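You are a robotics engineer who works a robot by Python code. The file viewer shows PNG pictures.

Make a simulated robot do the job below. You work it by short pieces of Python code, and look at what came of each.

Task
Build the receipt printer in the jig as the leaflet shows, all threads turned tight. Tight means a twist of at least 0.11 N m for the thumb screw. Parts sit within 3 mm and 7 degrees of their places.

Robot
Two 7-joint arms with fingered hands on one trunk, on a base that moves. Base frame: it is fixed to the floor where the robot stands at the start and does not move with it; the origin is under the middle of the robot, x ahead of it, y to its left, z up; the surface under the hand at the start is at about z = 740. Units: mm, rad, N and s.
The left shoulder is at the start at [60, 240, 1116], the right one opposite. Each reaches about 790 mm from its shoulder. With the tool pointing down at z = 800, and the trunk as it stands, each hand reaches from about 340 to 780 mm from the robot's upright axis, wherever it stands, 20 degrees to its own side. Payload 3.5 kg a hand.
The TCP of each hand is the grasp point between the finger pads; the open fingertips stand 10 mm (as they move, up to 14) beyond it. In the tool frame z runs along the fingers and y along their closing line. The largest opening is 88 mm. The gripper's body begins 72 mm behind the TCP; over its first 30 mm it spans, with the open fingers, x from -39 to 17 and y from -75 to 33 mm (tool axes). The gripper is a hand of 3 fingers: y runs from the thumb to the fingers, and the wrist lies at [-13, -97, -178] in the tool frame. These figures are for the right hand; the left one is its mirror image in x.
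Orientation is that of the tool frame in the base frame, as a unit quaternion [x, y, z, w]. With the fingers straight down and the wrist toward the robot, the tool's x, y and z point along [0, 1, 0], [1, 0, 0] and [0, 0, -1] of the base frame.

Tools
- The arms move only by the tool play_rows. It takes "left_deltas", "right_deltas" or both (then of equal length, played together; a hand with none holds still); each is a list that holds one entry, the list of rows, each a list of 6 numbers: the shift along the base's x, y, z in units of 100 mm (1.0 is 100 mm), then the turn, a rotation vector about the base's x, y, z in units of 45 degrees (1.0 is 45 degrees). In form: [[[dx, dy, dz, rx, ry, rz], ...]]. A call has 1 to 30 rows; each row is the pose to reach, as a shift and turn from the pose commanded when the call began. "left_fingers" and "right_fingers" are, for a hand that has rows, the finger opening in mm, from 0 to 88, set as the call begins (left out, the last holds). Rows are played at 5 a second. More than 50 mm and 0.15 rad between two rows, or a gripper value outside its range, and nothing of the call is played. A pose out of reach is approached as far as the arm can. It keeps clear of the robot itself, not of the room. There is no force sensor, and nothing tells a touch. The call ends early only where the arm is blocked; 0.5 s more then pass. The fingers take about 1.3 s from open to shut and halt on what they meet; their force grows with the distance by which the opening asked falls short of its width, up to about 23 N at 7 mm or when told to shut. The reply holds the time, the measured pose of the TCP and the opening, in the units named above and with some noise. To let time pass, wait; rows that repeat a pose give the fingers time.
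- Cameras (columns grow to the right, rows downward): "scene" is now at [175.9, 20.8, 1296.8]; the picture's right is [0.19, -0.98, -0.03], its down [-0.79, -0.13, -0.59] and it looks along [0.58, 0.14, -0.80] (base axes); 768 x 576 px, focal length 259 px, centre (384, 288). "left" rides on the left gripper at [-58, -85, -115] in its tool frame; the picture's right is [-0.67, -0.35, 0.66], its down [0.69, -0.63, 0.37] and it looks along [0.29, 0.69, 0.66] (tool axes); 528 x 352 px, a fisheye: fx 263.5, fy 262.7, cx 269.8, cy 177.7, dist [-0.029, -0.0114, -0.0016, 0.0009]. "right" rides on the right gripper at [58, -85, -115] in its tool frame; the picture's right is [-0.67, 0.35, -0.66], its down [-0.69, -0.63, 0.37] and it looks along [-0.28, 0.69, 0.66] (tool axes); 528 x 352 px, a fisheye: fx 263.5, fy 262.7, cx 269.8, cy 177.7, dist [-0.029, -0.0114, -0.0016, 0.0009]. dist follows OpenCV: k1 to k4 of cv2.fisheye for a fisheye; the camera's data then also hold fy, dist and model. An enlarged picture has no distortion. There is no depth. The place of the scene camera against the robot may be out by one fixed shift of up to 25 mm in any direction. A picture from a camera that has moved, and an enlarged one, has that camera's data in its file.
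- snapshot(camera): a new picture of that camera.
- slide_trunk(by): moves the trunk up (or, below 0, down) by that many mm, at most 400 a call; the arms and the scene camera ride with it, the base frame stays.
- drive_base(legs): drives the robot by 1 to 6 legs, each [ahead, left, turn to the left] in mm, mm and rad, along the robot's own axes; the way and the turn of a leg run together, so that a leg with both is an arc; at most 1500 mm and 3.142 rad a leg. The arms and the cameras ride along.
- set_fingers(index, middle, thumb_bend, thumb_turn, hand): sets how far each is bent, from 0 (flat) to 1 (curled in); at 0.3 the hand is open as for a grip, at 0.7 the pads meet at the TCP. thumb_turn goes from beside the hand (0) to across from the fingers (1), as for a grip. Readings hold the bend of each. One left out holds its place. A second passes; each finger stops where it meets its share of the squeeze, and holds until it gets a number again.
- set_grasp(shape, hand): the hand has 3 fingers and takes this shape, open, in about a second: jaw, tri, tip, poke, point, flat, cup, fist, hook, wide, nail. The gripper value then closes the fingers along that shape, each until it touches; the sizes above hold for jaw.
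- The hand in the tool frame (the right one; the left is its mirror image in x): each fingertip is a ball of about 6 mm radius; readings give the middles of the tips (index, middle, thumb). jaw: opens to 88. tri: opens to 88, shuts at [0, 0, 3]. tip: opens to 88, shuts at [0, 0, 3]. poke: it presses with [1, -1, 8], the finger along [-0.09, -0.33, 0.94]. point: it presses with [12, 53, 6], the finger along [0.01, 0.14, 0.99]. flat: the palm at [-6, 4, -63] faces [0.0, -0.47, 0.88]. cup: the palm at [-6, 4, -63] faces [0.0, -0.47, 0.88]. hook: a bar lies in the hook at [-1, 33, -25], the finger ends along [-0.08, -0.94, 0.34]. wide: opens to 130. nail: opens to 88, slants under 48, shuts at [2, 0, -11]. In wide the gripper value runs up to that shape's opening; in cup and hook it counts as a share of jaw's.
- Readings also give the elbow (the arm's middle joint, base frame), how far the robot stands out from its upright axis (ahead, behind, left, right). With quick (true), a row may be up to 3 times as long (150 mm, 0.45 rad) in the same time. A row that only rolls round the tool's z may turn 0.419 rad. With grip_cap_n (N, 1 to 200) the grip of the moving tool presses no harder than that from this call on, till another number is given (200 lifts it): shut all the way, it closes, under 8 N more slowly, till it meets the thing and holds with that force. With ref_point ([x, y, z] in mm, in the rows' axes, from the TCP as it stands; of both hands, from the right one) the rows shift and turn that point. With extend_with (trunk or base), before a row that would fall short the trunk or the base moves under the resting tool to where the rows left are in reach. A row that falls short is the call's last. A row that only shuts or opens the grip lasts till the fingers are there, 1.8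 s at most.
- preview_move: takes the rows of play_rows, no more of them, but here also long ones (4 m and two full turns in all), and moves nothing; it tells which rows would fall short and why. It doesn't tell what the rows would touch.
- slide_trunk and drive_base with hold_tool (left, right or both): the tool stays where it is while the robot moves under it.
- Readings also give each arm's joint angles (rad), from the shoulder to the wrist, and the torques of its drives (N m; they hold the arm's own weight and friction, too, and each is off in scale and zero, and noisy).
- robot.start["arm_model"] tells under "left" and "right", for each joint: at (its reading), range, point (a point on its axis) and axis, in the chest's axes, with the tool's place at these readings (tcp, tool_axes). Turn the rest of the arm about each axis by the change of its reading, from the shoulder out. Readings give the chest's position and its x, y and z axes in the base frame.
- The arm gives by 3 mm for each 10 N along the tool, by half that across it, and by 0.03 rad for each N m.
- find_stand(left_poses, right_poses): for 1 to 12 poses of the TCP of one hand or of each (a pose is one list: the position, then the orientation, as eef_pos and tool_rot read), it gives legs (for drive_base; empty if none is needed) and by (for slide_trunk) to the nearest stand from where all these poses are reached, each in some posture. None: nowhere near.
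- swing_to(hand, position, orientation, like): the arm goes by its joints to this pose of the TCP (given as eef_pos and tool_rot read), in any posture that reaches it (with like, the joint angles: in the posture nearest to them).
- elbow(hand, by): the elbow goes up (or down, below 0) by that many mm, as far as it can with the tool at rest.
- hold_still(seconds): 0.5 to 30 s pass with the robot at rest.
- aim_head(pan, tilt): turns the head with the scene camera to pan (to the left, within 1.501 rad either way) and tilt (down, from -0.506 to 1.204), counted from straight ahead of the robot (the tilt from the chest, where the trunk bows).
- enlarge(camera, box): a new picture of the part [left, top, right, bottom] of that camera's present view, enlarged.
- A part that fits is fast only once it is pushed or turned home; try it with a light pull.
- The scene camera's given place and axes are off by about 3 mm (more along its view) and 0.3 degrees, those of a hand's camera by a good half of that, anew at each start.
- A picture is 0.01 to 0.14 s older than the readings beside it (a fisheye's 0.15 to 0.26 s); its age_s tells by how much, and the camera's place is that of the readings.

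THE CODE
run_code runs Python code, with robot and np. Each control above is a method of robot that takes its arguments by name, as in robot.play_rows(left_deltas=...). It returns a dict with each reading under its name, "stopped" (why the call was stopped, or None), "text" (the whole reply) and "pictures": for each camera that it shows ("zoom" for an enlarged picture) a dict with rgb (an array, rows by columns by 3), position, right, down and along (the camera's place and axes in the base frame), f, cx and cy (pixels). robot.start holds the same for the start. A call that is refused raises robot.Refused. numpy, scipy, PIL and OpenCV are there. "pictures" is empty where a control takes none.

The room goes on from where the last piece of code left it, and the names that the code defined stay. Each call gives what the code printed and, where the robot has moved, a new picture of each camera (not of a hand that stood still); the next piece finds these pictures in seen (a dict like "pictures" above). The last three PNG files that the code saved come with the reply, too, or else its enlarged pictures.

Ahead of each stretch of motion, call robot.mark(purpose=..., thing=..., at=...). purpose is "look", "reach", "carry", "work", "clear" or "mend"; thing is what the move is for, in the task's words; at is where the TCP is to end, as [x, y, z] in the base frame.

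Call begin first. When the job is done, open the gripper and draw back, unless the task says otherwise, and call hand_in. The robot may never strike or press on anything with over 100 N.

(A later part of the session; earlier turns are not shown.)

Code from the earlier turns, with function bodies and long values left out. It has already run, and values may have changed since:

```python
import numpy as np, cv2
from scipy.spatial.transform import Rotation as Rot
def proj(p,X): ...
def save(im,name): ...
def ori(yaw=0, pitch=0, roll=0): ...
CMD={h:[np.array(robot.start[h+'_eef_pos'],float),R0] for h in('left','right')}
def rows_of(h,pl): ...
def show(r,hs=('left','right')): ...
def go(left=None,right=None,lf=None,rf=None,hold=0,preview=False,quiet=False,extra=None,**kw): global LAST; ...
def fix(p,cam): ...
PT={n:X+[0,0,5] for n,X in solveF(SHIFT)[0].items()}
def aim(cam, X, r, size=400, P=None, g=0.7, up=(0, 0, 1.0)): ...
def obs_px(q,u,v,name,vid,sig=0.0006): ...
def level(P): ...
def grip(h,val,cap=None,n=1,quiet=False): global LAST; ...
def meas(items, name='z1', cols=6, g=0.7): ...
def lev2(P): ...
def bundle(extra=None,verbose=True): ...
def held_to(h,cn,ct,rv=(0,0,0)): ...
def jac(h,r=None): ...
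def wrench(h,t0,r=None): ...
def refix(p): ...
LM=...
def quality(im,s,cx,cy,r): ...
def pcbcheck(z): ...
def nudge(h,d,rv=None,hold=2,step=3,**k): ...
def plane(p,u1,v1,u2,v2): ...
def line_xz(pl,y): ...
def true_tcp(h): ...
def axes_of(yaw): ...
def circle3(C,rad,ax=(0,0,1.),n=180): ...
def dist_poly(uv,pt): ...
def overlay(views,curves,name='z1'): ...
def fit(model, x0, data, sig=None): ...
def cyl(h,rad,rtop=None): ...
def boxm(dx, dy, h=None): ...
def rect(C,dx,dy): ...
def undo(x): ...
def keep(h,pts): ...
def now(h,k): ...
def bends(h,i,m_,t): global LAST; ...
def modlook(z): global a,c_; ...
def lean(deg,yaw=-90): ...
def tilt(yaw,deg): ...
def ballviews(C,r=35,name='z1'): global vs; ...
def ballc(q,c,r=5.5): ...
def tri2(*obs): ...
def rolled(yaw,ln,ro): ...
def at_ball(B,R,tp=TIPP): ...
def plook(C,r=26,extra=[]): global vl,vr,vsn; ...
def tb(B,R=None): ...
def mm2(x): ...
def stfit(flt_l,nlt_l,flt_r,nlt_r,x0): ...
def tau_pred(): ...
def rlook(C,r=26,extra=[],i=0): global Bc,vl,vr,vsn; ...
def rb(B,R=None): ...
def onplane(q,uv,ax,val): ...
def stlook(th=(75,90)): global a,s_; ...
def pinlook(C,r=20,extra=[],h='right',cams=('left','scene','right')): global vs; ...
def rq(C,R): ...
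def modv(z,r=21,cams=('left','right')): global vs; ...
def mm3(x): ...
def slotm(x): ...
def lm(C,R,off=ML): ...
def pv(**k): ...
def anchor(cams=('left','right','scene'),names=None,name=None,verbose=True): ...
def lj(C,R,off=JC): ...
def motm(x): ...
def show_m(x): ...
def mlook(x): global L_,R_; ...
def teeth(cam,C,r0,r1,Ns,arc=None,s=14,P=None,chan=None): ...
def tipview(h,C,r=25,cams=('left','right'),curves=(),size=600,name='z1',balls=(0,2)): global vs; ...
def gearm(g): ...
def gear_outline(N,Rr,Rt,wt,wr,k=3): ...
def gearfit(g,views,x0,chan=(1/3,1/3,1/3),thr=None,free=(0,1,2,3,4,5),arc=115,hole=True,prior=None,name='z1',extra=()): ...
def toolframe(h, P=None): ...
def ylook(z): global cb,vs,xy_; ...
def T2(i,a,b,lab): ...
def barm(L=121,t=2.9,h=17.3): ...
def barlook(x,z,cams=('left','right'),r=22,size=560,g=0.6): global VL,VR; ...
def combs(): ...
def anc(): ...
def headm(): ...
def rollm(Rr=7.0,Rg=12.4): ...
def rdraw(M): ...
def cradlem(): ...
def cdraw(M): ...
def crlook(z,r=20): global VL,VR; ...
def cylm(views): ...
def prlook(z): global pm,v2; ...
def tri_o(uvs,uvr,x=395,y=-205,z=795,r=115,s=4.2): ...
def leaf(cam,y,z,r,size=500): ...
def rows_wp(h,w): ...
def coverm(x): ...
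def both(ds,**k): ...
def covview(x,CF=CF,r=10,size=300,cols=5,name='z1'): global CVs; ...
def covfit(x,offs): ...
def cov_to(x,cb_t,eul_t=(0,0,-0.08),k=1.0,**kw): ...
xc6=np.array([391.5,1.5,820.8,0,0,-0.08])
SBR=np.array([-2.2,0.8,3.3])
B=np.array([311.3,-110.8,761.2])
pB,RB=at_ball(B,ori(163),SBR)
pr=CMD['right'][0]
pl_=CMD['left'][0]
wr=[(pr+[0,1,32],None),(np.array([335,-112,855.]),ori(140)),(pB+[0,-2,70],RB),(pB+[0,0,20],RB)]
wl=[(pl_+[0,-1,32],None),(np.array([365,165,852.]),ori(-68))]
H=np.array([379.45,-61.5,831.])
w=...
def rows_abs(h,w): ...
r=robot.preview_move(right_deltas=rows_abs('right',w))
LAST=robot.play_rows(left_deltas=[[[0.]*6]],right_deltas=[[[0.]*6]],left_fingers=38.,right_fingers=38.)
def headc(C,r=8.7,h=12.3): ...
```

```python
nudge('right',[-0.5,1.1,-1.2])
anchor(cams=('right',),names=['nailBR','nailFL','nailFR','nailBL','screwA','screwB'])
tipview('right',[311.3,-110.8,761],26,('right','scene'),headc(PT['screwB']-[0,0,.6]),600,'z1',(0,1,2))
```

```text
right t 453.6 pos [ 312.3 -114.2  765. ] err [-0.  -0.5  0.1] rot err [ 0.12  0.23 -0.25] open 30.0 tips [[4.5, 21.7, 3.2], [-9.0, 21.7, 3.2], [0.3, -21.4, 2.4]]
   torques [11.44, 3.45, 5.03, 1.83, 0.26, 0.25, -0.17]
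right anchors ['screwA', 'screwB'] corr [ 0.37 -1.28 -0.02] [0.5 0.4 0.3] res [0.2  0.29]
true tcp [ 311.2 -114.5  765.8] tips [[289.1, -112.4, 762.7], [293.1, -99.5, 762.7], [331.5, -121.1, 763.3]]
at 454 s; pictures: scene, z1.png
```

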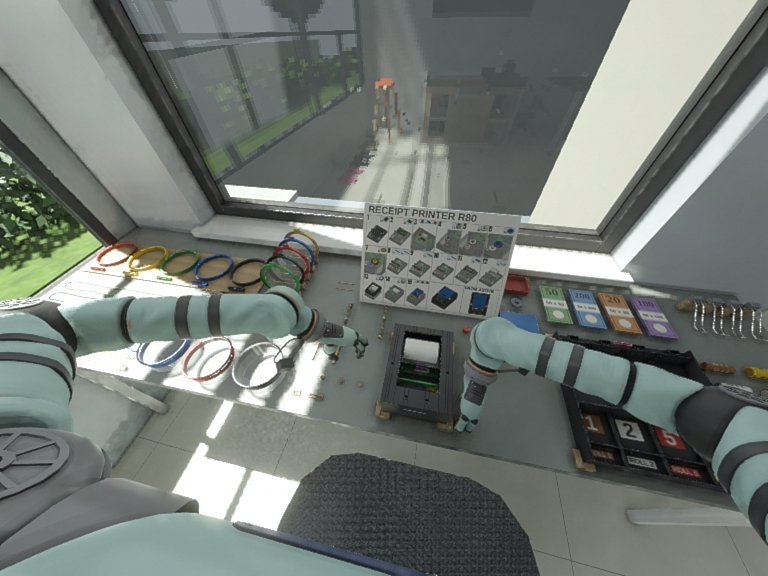

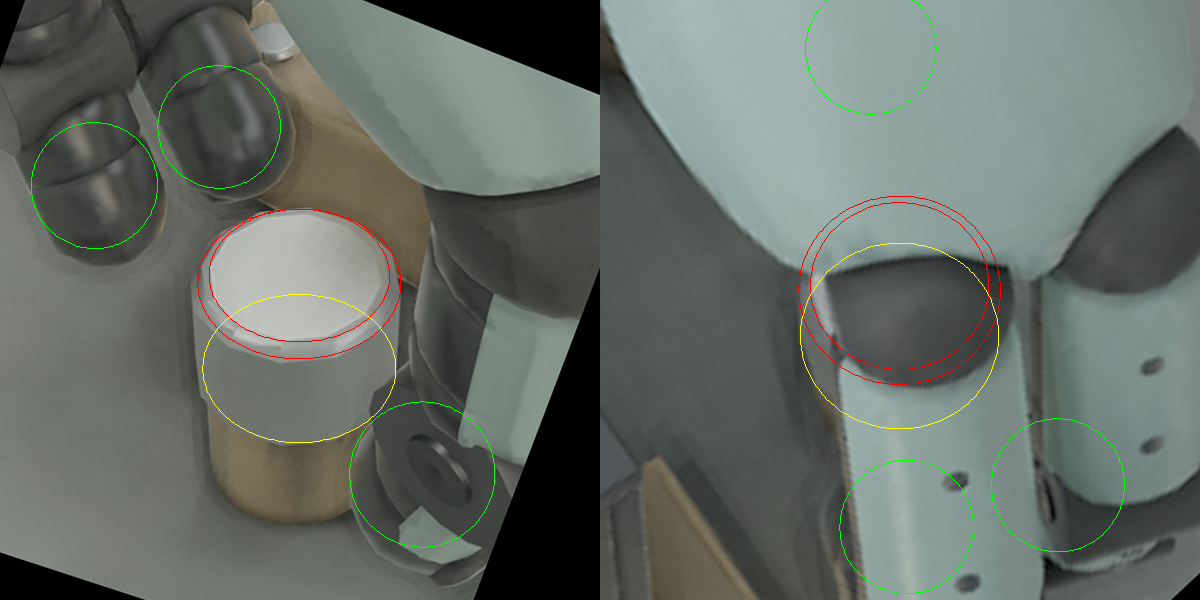

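```python
go(right=[(CMD['right'][0]+[0,0.5,-1.0],None)],rf=0,n=1,hold=3,extra=dict(grip_cap_n=6))
anchor(cams=('right',),names=['screwA','nailFR'])
tipview('right',[311.3,-110.8,761],26,('right','scene'),headc(PT['screwB']-[0,0,.6]),600,'z1',(0,1,2))
```

```text
right t 454.9 pos [ 313.8 -113.7  763.9] err [ 1.5 -0.5  0. ] rot err [ 0.12  0.23 -0.25] open 12.7 tips [[5.1, 9.9, 2.7], [-10.0, 12.4, 2.7], [0.5, -12.6, 1.7]]
right anchors ['screwA'] corr [-0.4  -0.81  0.32] [ 0.4 -0.2  0.1] res [0.05]
true tcp [ 313.  -114.3  763.7] tips [[302.0, -116.2, 761.1], [304.1, -101.0, 761.1], [324.8, -118.5, 762.0]]
at 455 s; pictures: scene, right, z1.png
```

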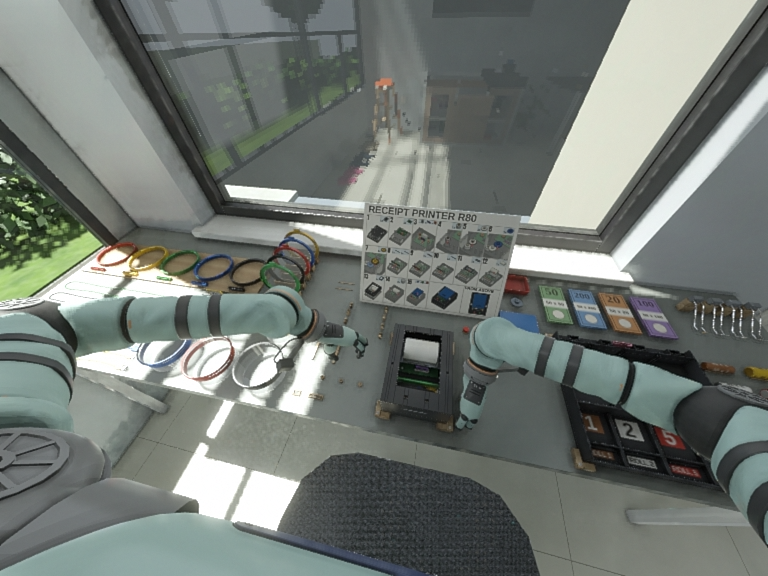

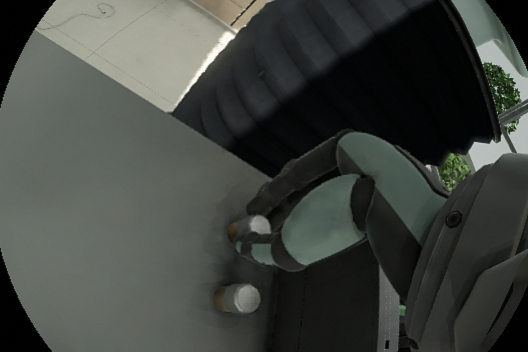

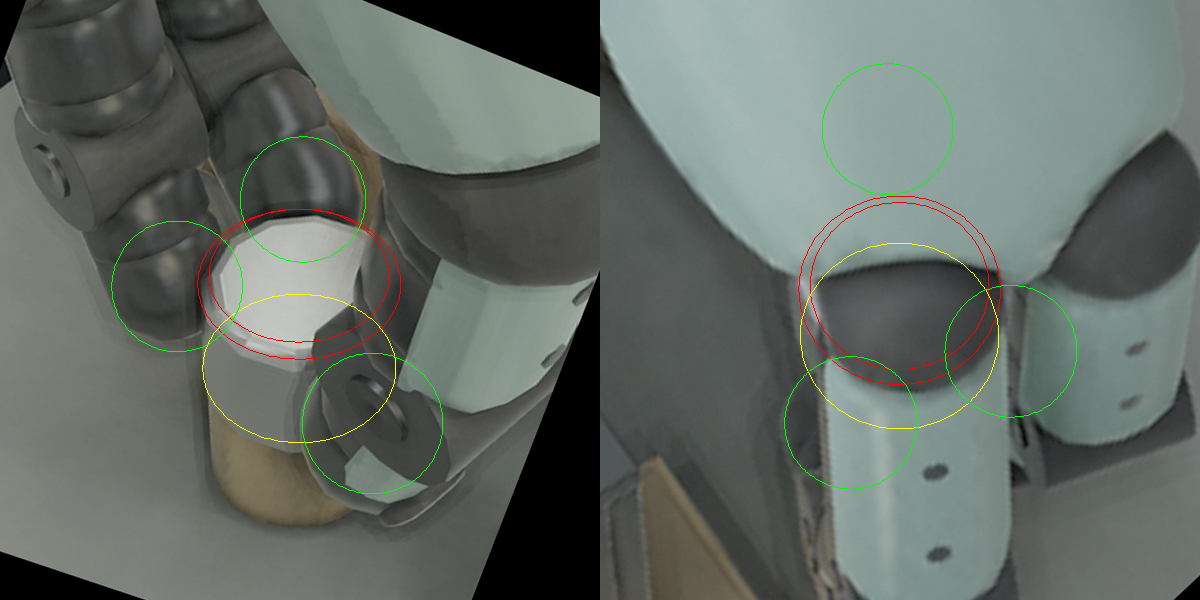

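```python
for k in('screwB',):
    LM.pop(k,None)
NL=['nailFL','nailBL','nailFR']
robot.mark(purpose='carry',thing='thumb screw',at=[379.5,-63.7,836])
p=CMD['right'][0].copy()
go(right=[(p+[0,0,18],None)],step=8,ease=False,quiet=True)
pH,RH=at_ball([379.45,-61.5,847],ori(170),SBR)
go(right=[(np.array([p[0]+4,p[1]-1,853]),None),(pH+[0,0,3],RH),(pH,RH)],step=28,blend=12,hold=2)
anchor(names=['nailBR','nailFL','nailFR','nailBL','screwA'])
VA=[aim(c,[379.45,-61.5,833],26,520) for c in('right','left','scene')]
M=coverm(xc6); hole=[(M['sRq'],(0,255,255))]
overlay(VA,hole+headc([379.45,-61.5,850.5]),'z1')
```

```text
right t 458.0 pos [381.4 -63.8 851.3] err [1.5 0.  1. ] rot err [-0.06  0.25 -0.14] open 11.2 tips [[5.1, 9.9, 2.7], [-9.9, 11.4, 3.3], [1.3, -12.3, 1.8]]
left anchors []
right anchors ['screwA'] corr [ 1.27 -0.73  0.47] [0.5 0.8 0.2] res [0.07]
scene anchors ['nailFL', 'nailFR', 'screwA'] corr [-0.01  0.07 -0.01] [-0.1  0.   0.1] res [0.01 0.02 0.02]
at 458 s; pictures: scene, right, z1.png
```

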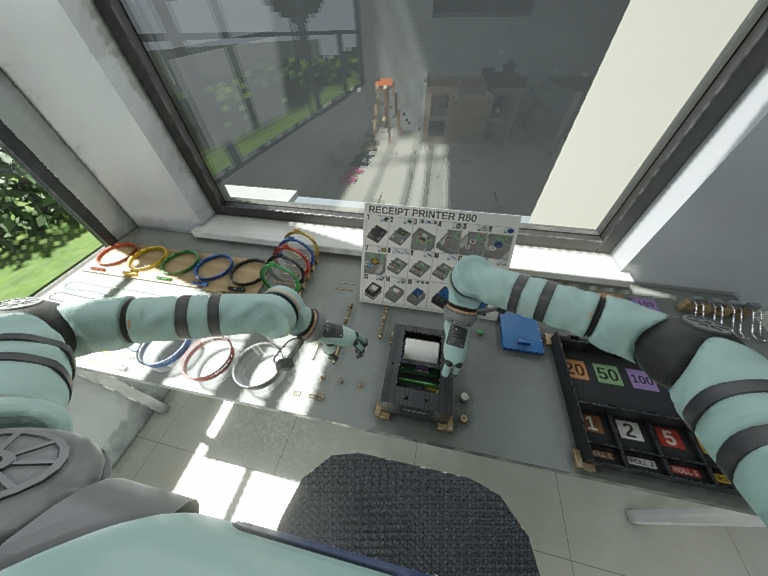

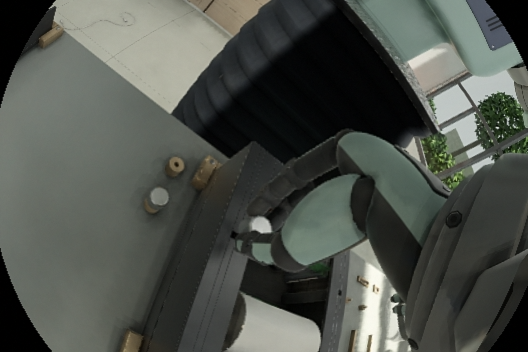

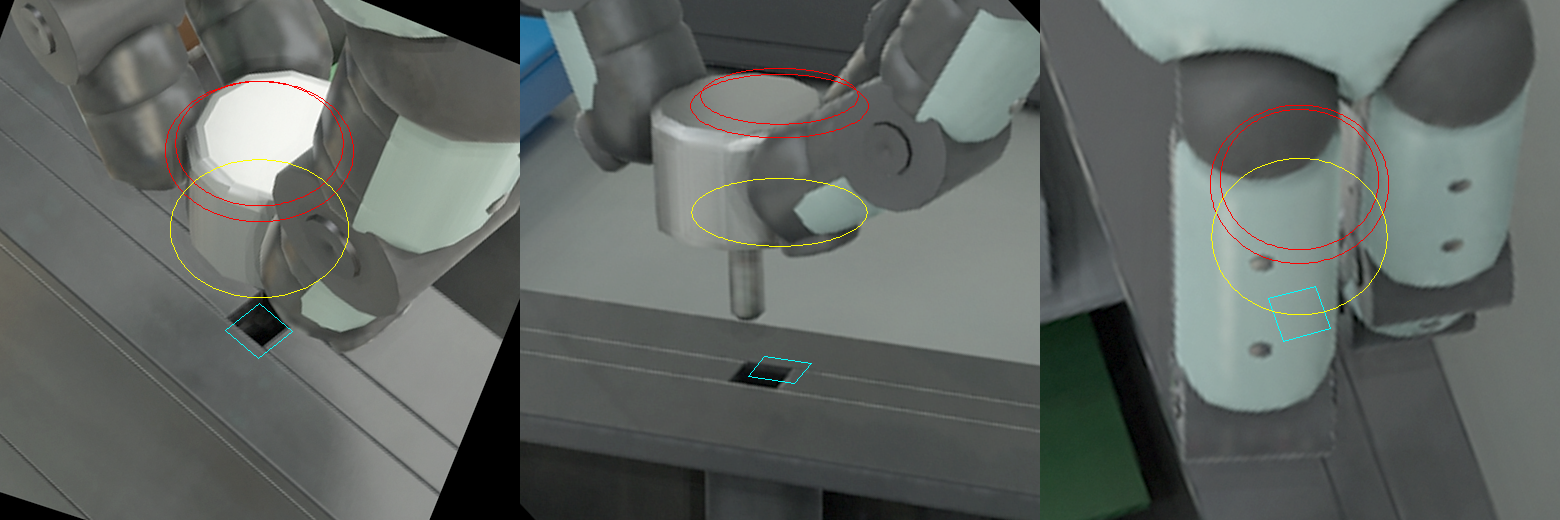

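```python
def shiftcam(q,X,uv):
    X=np.asarray(X,float); D=(X-q['position'])@q['along']; u0=proj(q,X); d=(np.array(uv)-u0)*D/q['f']
    q['position']=q['position']-d[0]*q['right']-d[1]*q['down']; print('cam shift',d.round(2)); return q
def scm(views,Rh=8.6,Hh=12.3,Ls=11.3,rs=1.65):
    def m(x):
        C=np.array(x[:3]); a=Rot.from_euler('xy',x[3:5],degrees=True).apply([0,0,1.])
        d=dict(c=C,top=circle3(C,Rh-1.1,a),cham=circle3(C-a*1.0,Rh,a),bot=circle3(C-a*Hh,Rh,a),axis=np.linspace(C,C-a*(Hh+Ls+5),40),tip=C-a*(Hh+Ls),tipc=circle3(C-a*(Hh+Ls),rs,a),a=a)
        for i,q in enumerate(views):
            v=q['position']-C; v-=a*(v@a); v/=np.linalg.norm(v); w=np.cross(a,v)
            for s,k in((-1,'l'),(1,'r')):
                d['h%d%s'%(i,k)]=np.linspace(C-a+s*Rh*w,C-a*Hh+s*Rh*w,20); d['s%d%s'%(i,k)]=np.linspace(C-a*Hh+s*rs*w,C-a*(Hh+Ls)+s*rs*w,20)
        return d
    return m
def stretch(q):
    a=q['rgb'].astype(float); lo,hi=np.percentile(a,[0.3,99.7]); q['rgb']=np.clip((a-lo)/(hi-lo+1e-6)*235+10,0,255).astype(np.uint8); return q
VA=[stretch(aim(c,[380.5,-61.5,836],21,780)) for c in('right','left')]
save(np.hstack([q['rgb'] for q in VA]),'z1')
```

```text
at 458 s; pictures: z1.png
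```

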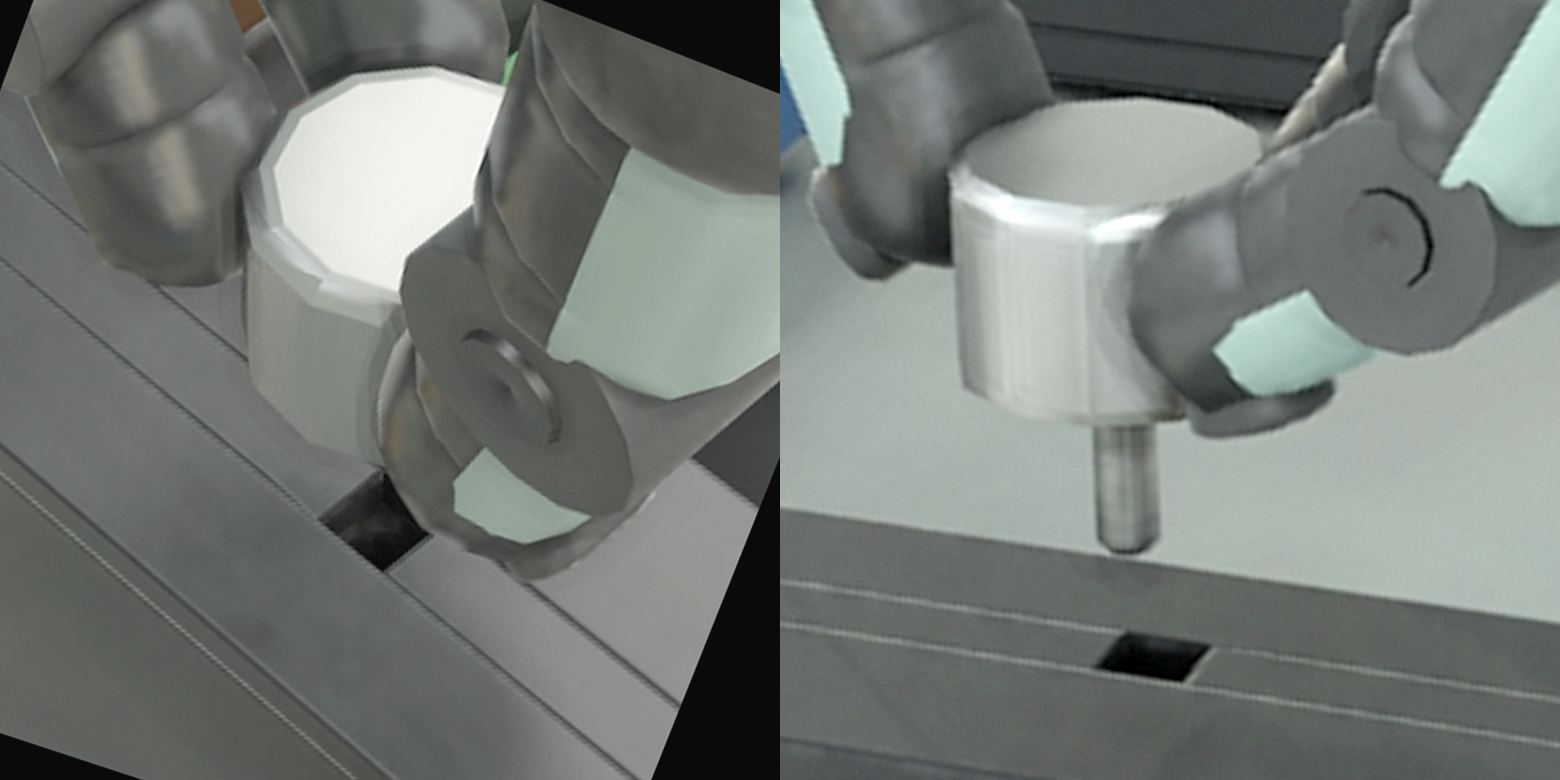

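```python
HR=np.array([379.45,-61.5,820.9]); HL=np.array([379.6,64.45,820.9])
shiftcam(VA[0],HR,(384,523)); shiftcam(VA[1],HR,(375,658))
L_=lambda pts:[(u-780,v) for u,v in pts]
def mm(x): return scm(VA,x[5],x[6],x[7])(x[:5])
data=[(VA[0],'top',[(368,82),(303,113),(274,168),(284,230),(328,276),(395,294),(440,78),(497,100)]),(VA[0],'cham',[(243,190),(250,248),(300,300),(372,322)]),(VA[0],'bot',[(252,385),(303,442),(370,465)]),
(VA[1],'top',L_([(1100,100),(1180,101),(968,152),(1035,196),(1100,204),(1165,202)])),(VA[1],'h1l',L_([(950,210),(960,375)])),(VA[1],'bot',L_([(1030,418),(1090,425),(1170,421)])),
(VA[1],'axis',L_([(1124.5,435),(1128.5,535)])),(VA[1],'tip',L_([(1128.5,544)]))]
xs=fit(mm,[380.5,-61.5,851,0,0,8.6,12.3,11.3],data,np.array([5,5,5,5,5,.5,1,2]))
Ms=mm(xs); print('tip',Ms['tip'].round(2),'axis',Ms['a'].round(3),'tcp',true_tcp('right').round(1))
overlay(VA,[(Ms[k],(255,0,0)) for k in('top','cham','bot','axis','tipc')]+[(M['sRq'],(0,255,255))],'z1')
```

```text
cam shift [ 0.42 -1.15]
cam shift [-1.78  0.67]
fit [381.39 -60.81 850.69  -1.59   1.1    8.77  12.14  11.01] res px [  0.   1.  -5.  -4.  -1.  -6.   0.  -5.   3.   7.   5.  -4.   3.   3.  -2.  -3.  -1.   3.  -2.  -1.   2.   2. -10.   0.  -2.  -2.   1.   0.   0.   0.   0.   0.  -0.  -1.   0.   1.  -0.  -0.]
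tip [380.94 -61.45 827.55] axis [0.019 0.028 0.999] tcp [380.2 -63.1 852.2]
at 458 s; pictures: z1.png
```

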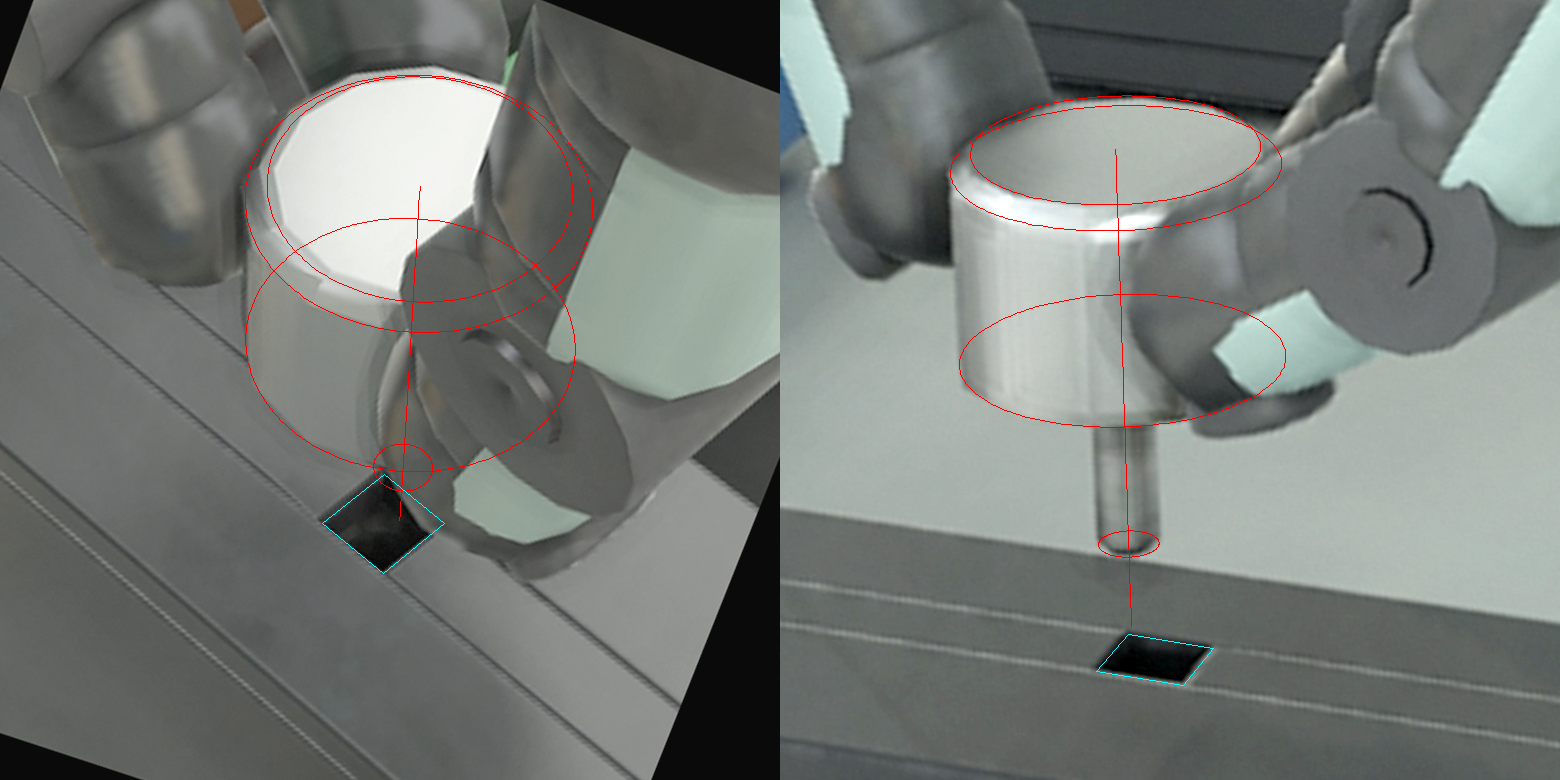

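```python
p,R=held_to('right',Ms['tip'],[380.1,-61.5,823.0],(1.1,-0.75,0))
go(right=[(p,R)],n=2,ease=False,hold=2)
t0R=LAST['right_joint torques']
def scview(H,zc=12,r=21,cams=('right','left'),curves=()):
    global VA
    VA=[stretch(aim(c,H+[0,0,zc],r,780)) for c in cams]
    overlay(VA,list(curves),'z1')
scview(HR)
```

```text
right t 458.8 pos [379.7 -64.3 845.8] err [1.  0.  0.1] rot err [-0.16  0.34 -0.06] open 11.2 tips [[5.1, 9.9, 2.7], [-9.9, 11.4, 3.3], [1.3, -12.3, 1.8]]
at 459 s; pictures: scene, right, z1.png
```

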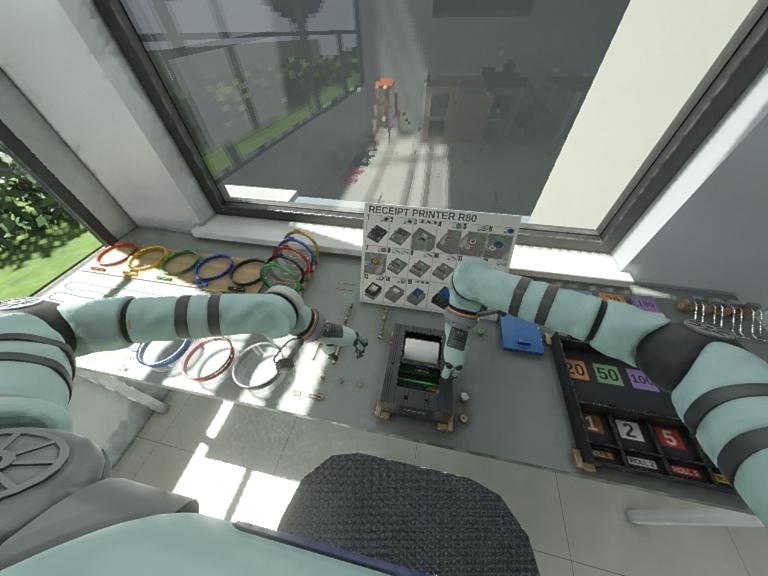

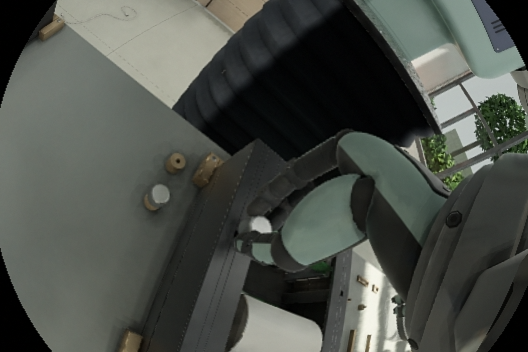

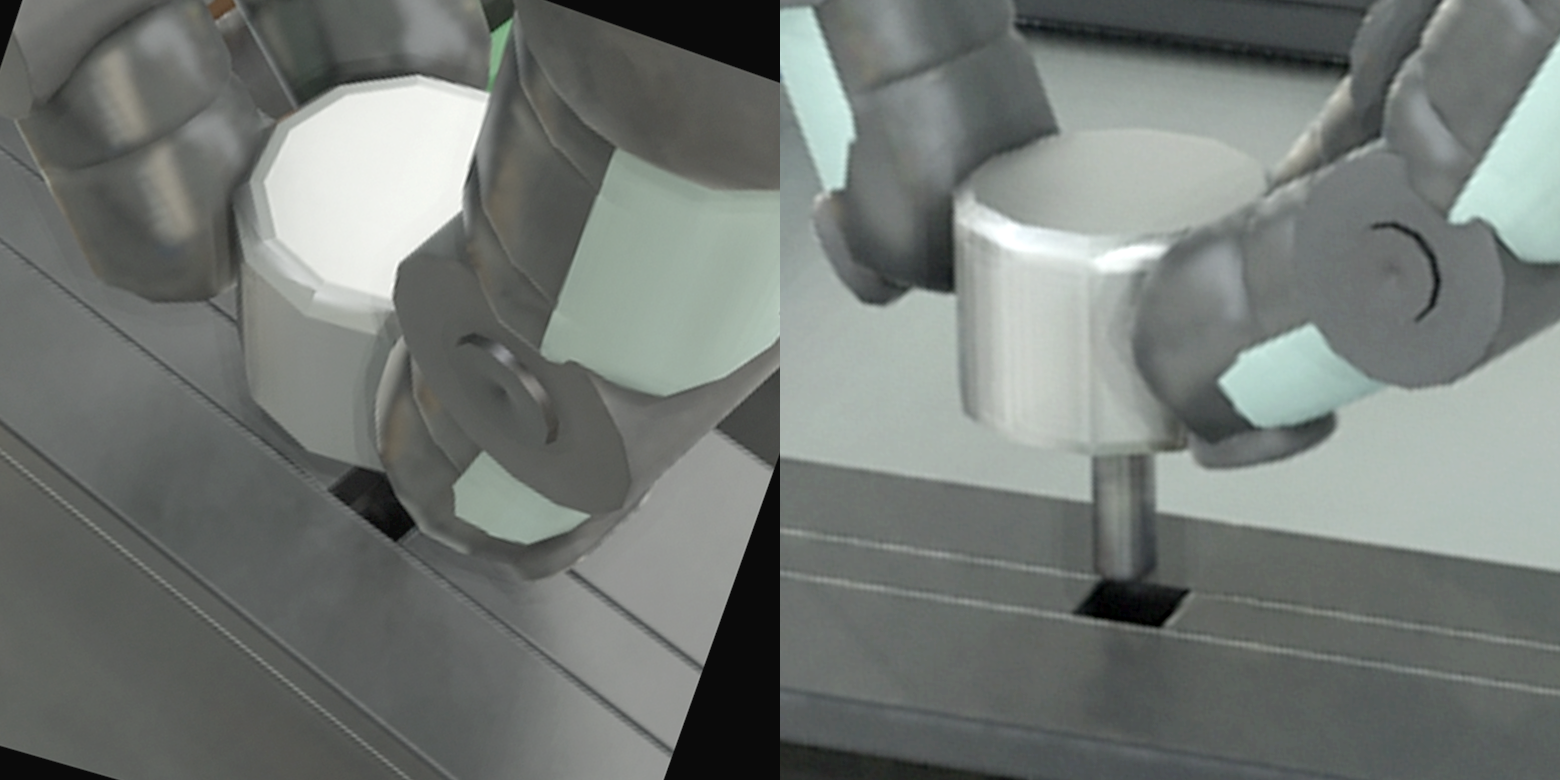

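```python
shiftcam(VA[0],HR,(396,492)); shiftcam(VA[1],HR,(352,603))
def m5(x): return scm(VA,8.75,12.1,11.0)(x)
data=[(VA[0],'top',[(358,90),(293,123),(263,178),(275,240),(320,285),(390,300),(430,85),(485,100)]),(VA[0],'cham',[(233,203),(243,258),(295,310),(367,332)]),(VA[0],'bot',[(248,393),(300,448),(368,468)]),
(VA[1],'top',L_([(1105,130),(1185,131),(970,182),(1035,226),(1100,234),(1165,231)])),(VA[1],'h1l',L_([(954,240),(962,400)])),(VA[1],'bot',L_([(1030,447),(1090,454),(1170,450)])),
(VA[1],'axis',L_([(1122.5,465),(1124.5,560)])),(VA[1],'tip',L_([(1125,572)]))]
xs=fit(m5,[380,-61.5,846,0,0],data,np.array([5,5,5,5,5.]))
Ms=m5(xs); print('tip',Ms['tip'].round(2),'axis',Ms['a'].round(3))
```

```text
cam shift [ 0.37 -1.75]
cam shift [-2.05  0.67]
fit [379.95 -61.02 845.91  -0.47   0.57] res px [ 1.  1. -2. -2.  1. -6.  1.  0.  5.  7.  5. -1.  5.  3. -3. -3.  0.  4.  1. -0.  0.  1. -9.  2. -1. -2.  1.  1.  1.  1. -0.  0. -0. -0.  0.]
tip [379.72 -61.21 822.81] axis [0.01  0.008 1.   ]
at 459 s; pictures: none, as the robot has not moved
```

```python
nudge('right',[-0.1,-0.1,-7.5],step=2.5)
print(wrench('right',t0R))
scview(HR)
```

```text
right t 460.2 pos [378.7 -63.5 837.3] err [ 0.1  0.9 -0.9] rot err [-0.16  0.34 -0.06] open 11.3 tips [[5.1, 9.9, 2.7], [-9.9, 11.4, 3.3], [-0.1, -12.7, 1.5]]
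   torques [13.81, 3.19, 5.68, 1.59, 0.19, 0.26, -0.15]
(array([ 1.48,  2.35, -0.03, -0.35,  0.3 ,  0.25]), array([0.1, 0.5, 0.5]))
at 460 s; pictures: scene, right, z1.png
```

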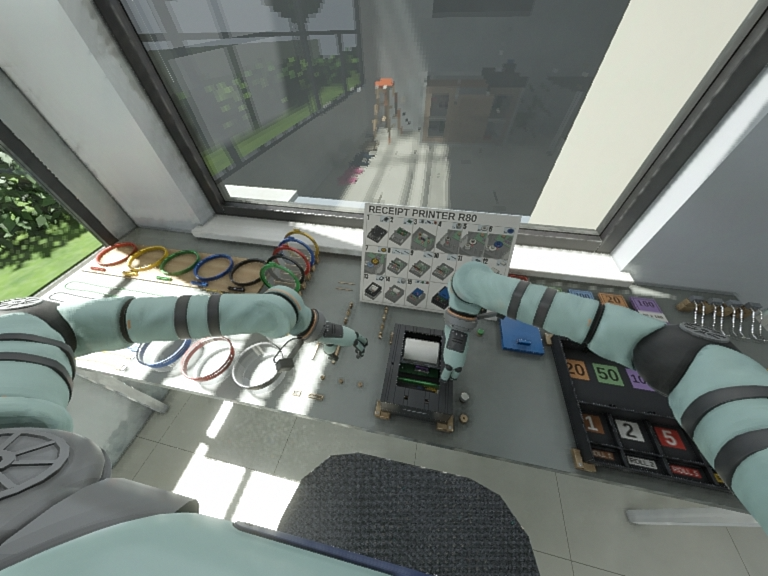

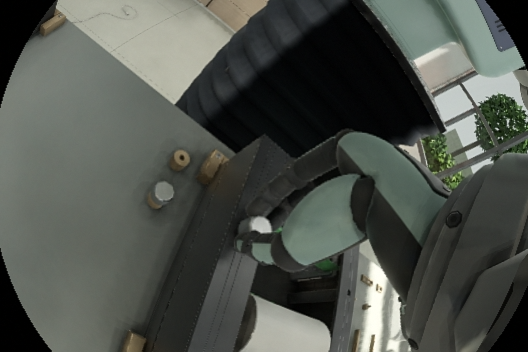

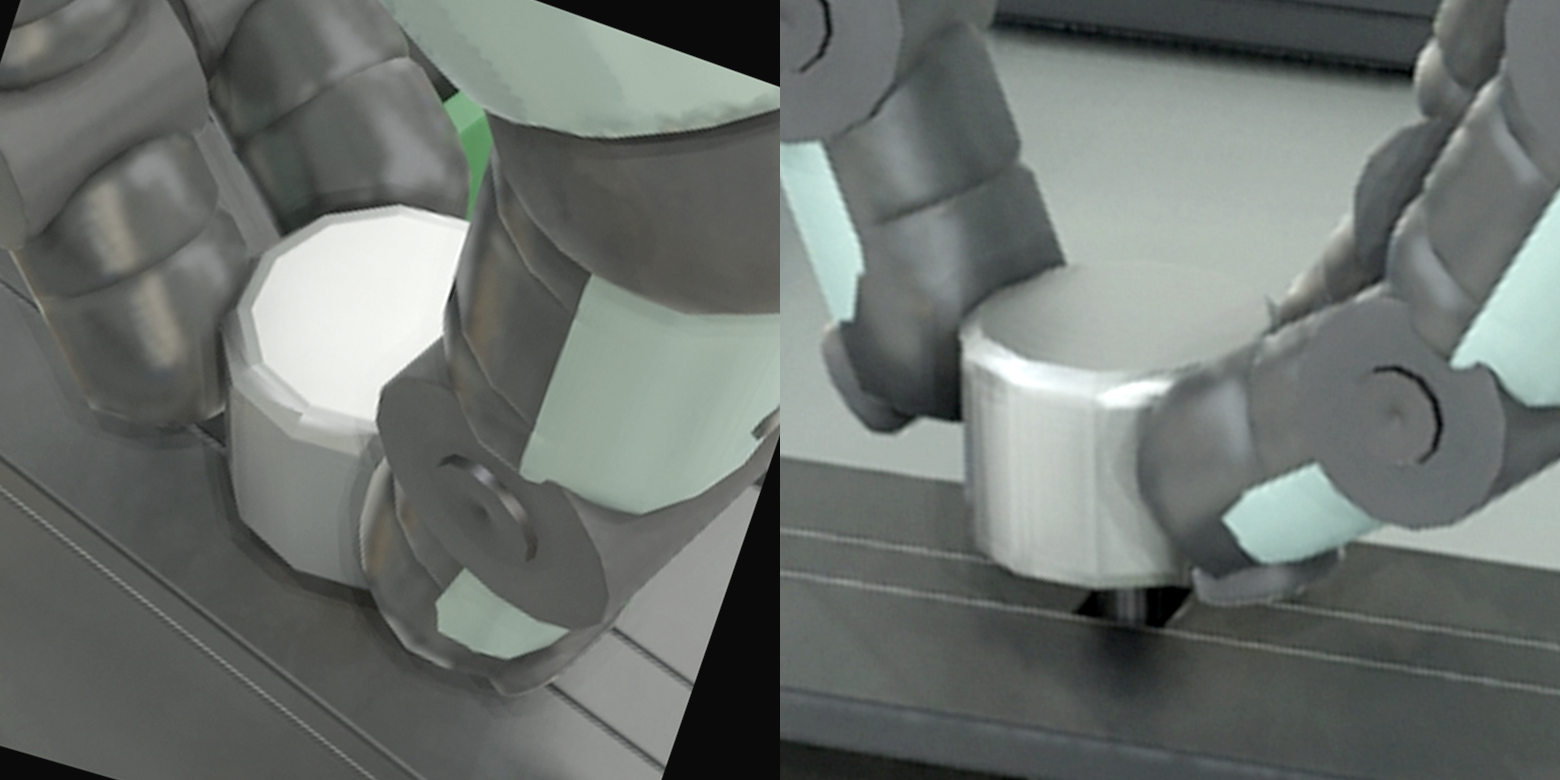

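```python
nudge('right',[0,0,-3.0],step=1.5)
print(wrench('right',t0R))
scview(HR)
```

```text
right t 461.1 pos [378.9 -64.9 836.8] err [ 0.3 -0.5  1.6] rot err [-0.16  0.34 -0.06] open 12.4 tips [[5.1, 9.9, 2.7], [-9.9, 11.4, 3.3], [-0.1, -12.7, 1.5]]
   torques [13.3, 1.8, 5.68, 1.74, 0.42, 0.44, -0.21]
(array([ 0.42, -0.77,  1.73, -0.06, -0.17,  0.03]), array([ 1.1, -1. ,  1.4]))
at 461 s; pictures: scene, z1.png
```

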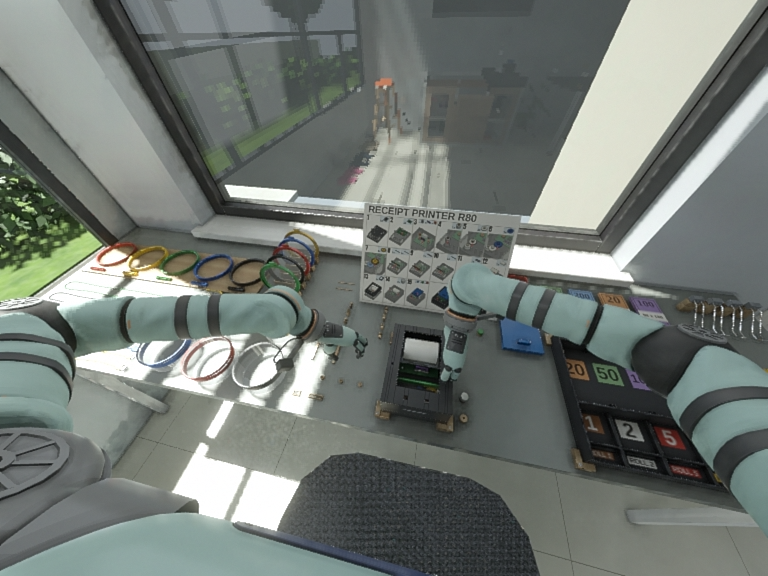

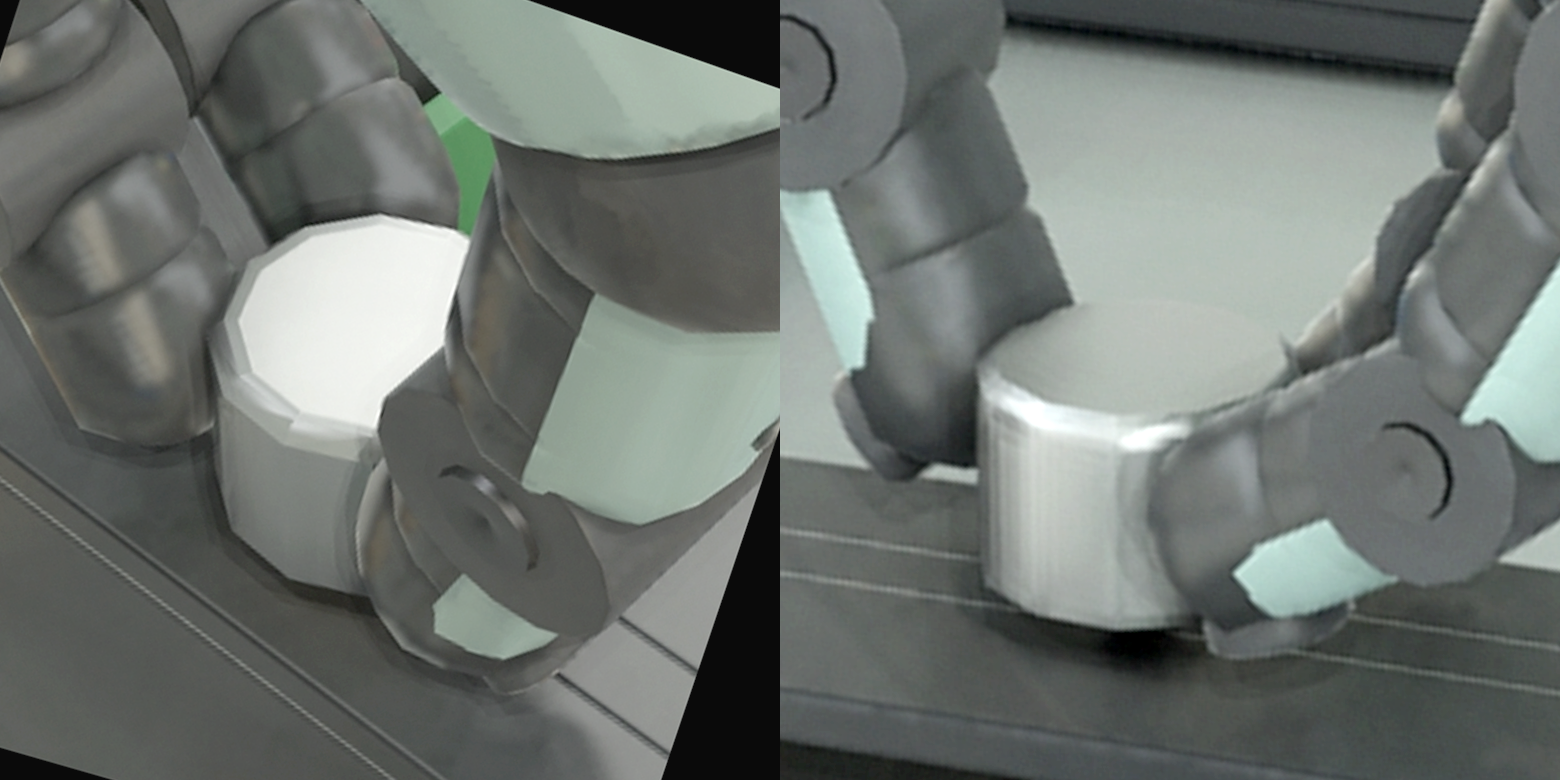

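```python
SB={'right':np.array([-2.6,-0.3,3.3]),'left':np.array([2.6,-0.3,3.3])}
def turn(h,dyaw,d=(0,0,0),rstep=0.2,hold=0,f=None,cap=None,lead=0,preview=False,level=False,quiet=False,quick=False):
    global LAST
    p0,R0_=CMD[h]; ax=p0+R0_.apply(SB[h]); A=np.radians(dyaw)
    n=int(np.ceil(abs(A)/rstep+0.9)); v=np.ones(n)
    if n>=3: v[0]=0.55; v[-1]=0.55
    t=np.r_[np.zeros(lead),np.cumsum(v)/v.sum(),np.ones(hold)]; rows=[]
    for s in t:
        Rz=Rot.from_rotvec([0,0,A*s]); p=ax+Rz.apply(p0-ax)+np.array(d,float)*s
        rows.append([float(x) for x in np.r_[(p-p0)/100,0,0,A*s/(np.pi/4)]])
    a={h+'_deltas':[rows]}
    if preview: print(robot.preview_move(**a)['text'][:300]); return
    if f is not None: a[h+'_fingers']=float(f)
    if cap is not None: a['grip_cap_n']=cap
    if quick: a['quick']=True
    LAST=robot.play_rows(**a); CMD[h]=[p,Rz*R0_]
    if not quiet or LAST.get('stopped'): show(LAST,[h]); print('  joints',LAST[h+'_joint angles'],'torques',LAST[h+'_joint torques'])
    if LAST.get('stopped'): raise RuntimeError('stopped')
turn('right',-180,(0,0,-0.7),preview=True)
robot.mark(purpose='work',thing='thumb screw',at=[379.5,-59,834.5])
try:
    turn('right',-180,(0,0,-0.7),rstep=0.2,hold=2,f=0,cap=10)
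except robot.Refused as e:
    print('refused',e); turn('right',-180,(0,0,-0.7),rstep=0.148,hold=2,f=0,cap=10)
scview(HR,cams=('right','left'))
```

```text
every row is in reach
right fingertips at the last pose, as now bent (base frame): [[391.0, -56.0, 831.0], [389.0, -71.0, 832.0], [367.0, -57.0, 833.0]]
right t 465.0 pos [380.4 -59.1 835. ] err [0.2 0.2 0.5] rot err [-0.15 -0.15 -0.14] open 12.4 tips [[4.9, 8.7, 3.4], [-9.1, 10.6, 3.1], [-0.1, -12.7, 1.5]]
  joints [0.379, 0.258, -0.84, 2.032, 0.565, -2.183, 1.843] torques [7.83, -1.26, 3.02, 4.09, -0.4, -0.06, -0.22]
at 465 s; pictures: scene, right, z1.png
```

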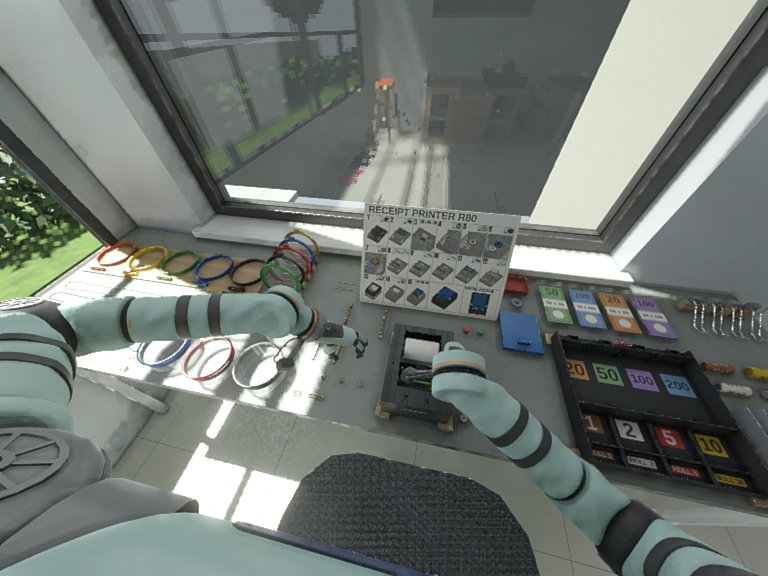

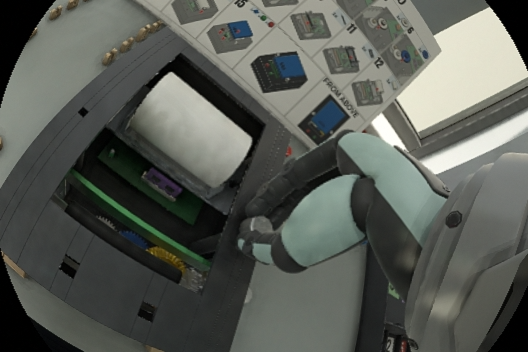

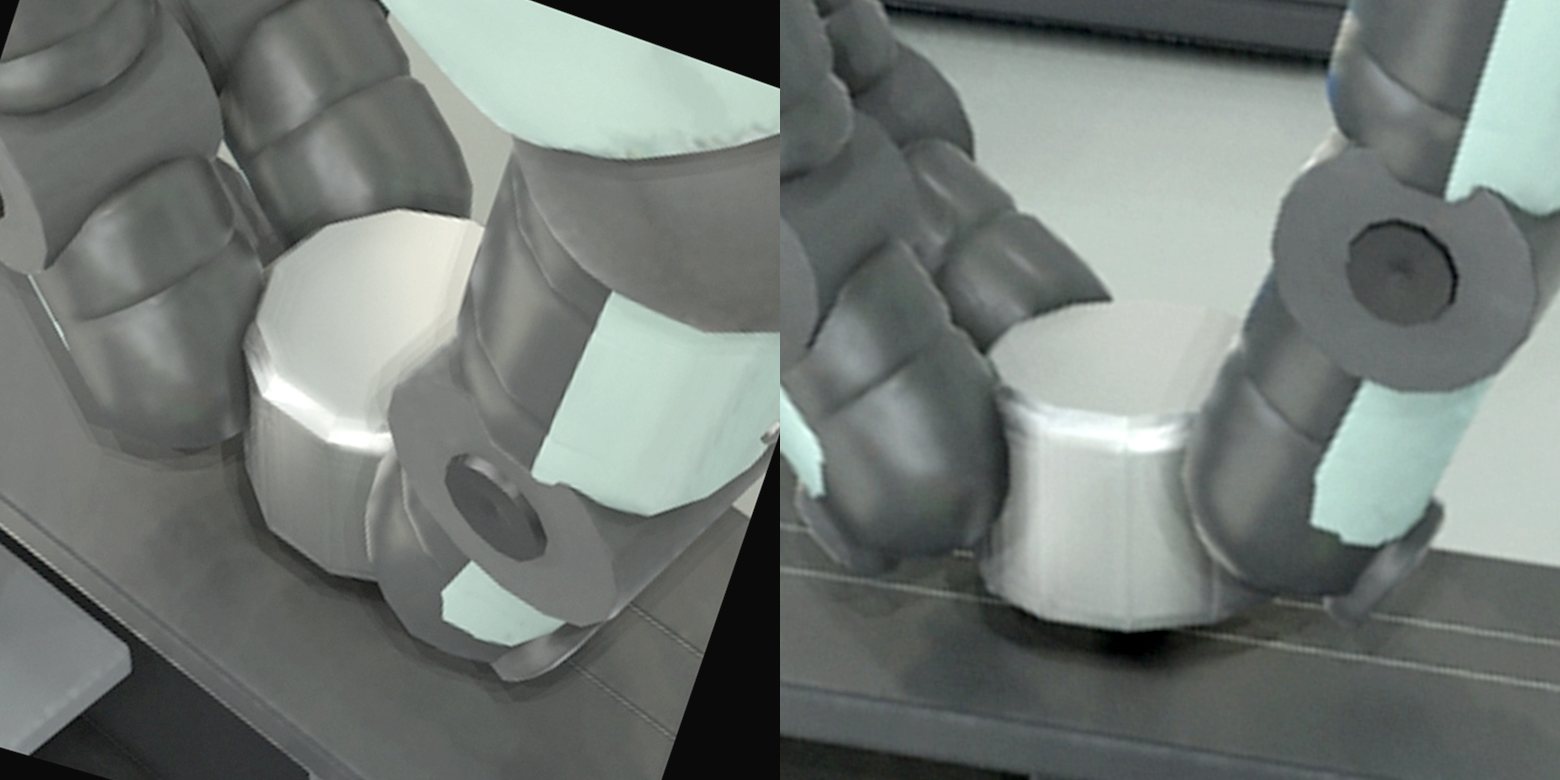

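```python
turn('right',215,(0,0,0.5),rstep=0.3,lead=1,preview=True)
turn('right',215,(0,0,0.5),rstep=0.3,lead=1,hold=2,f=30)
scview(HR,cams=('right','left'),r=30)
```

```text
every row is in reach
right fingertips at the last pose, as now bent (base frame): [[374.0, -73.0, 832.0], [366.0, -61.0, 832.0], [392.0, -59.0, 833.0]]
right t 469.5 pos [380.1 -63.7 835.4] err [-0.1  0.7  0.4] rot err [-0.13  0.17  0.17] open 29.6 tips [[5.0, 20.9, 3.2], [-10.3, 19.6, 2.5], [0.1, -21.8, 1.9]]
  joints [1.243, 0.382, -1.405, 1.304, 2.475, -2.201, -1.634] torques [14.18, 2.4, 5.7, 0.61, 0.09, 0.17, -0.14]
at 470 s; pictures: scene, right, z1.png
```

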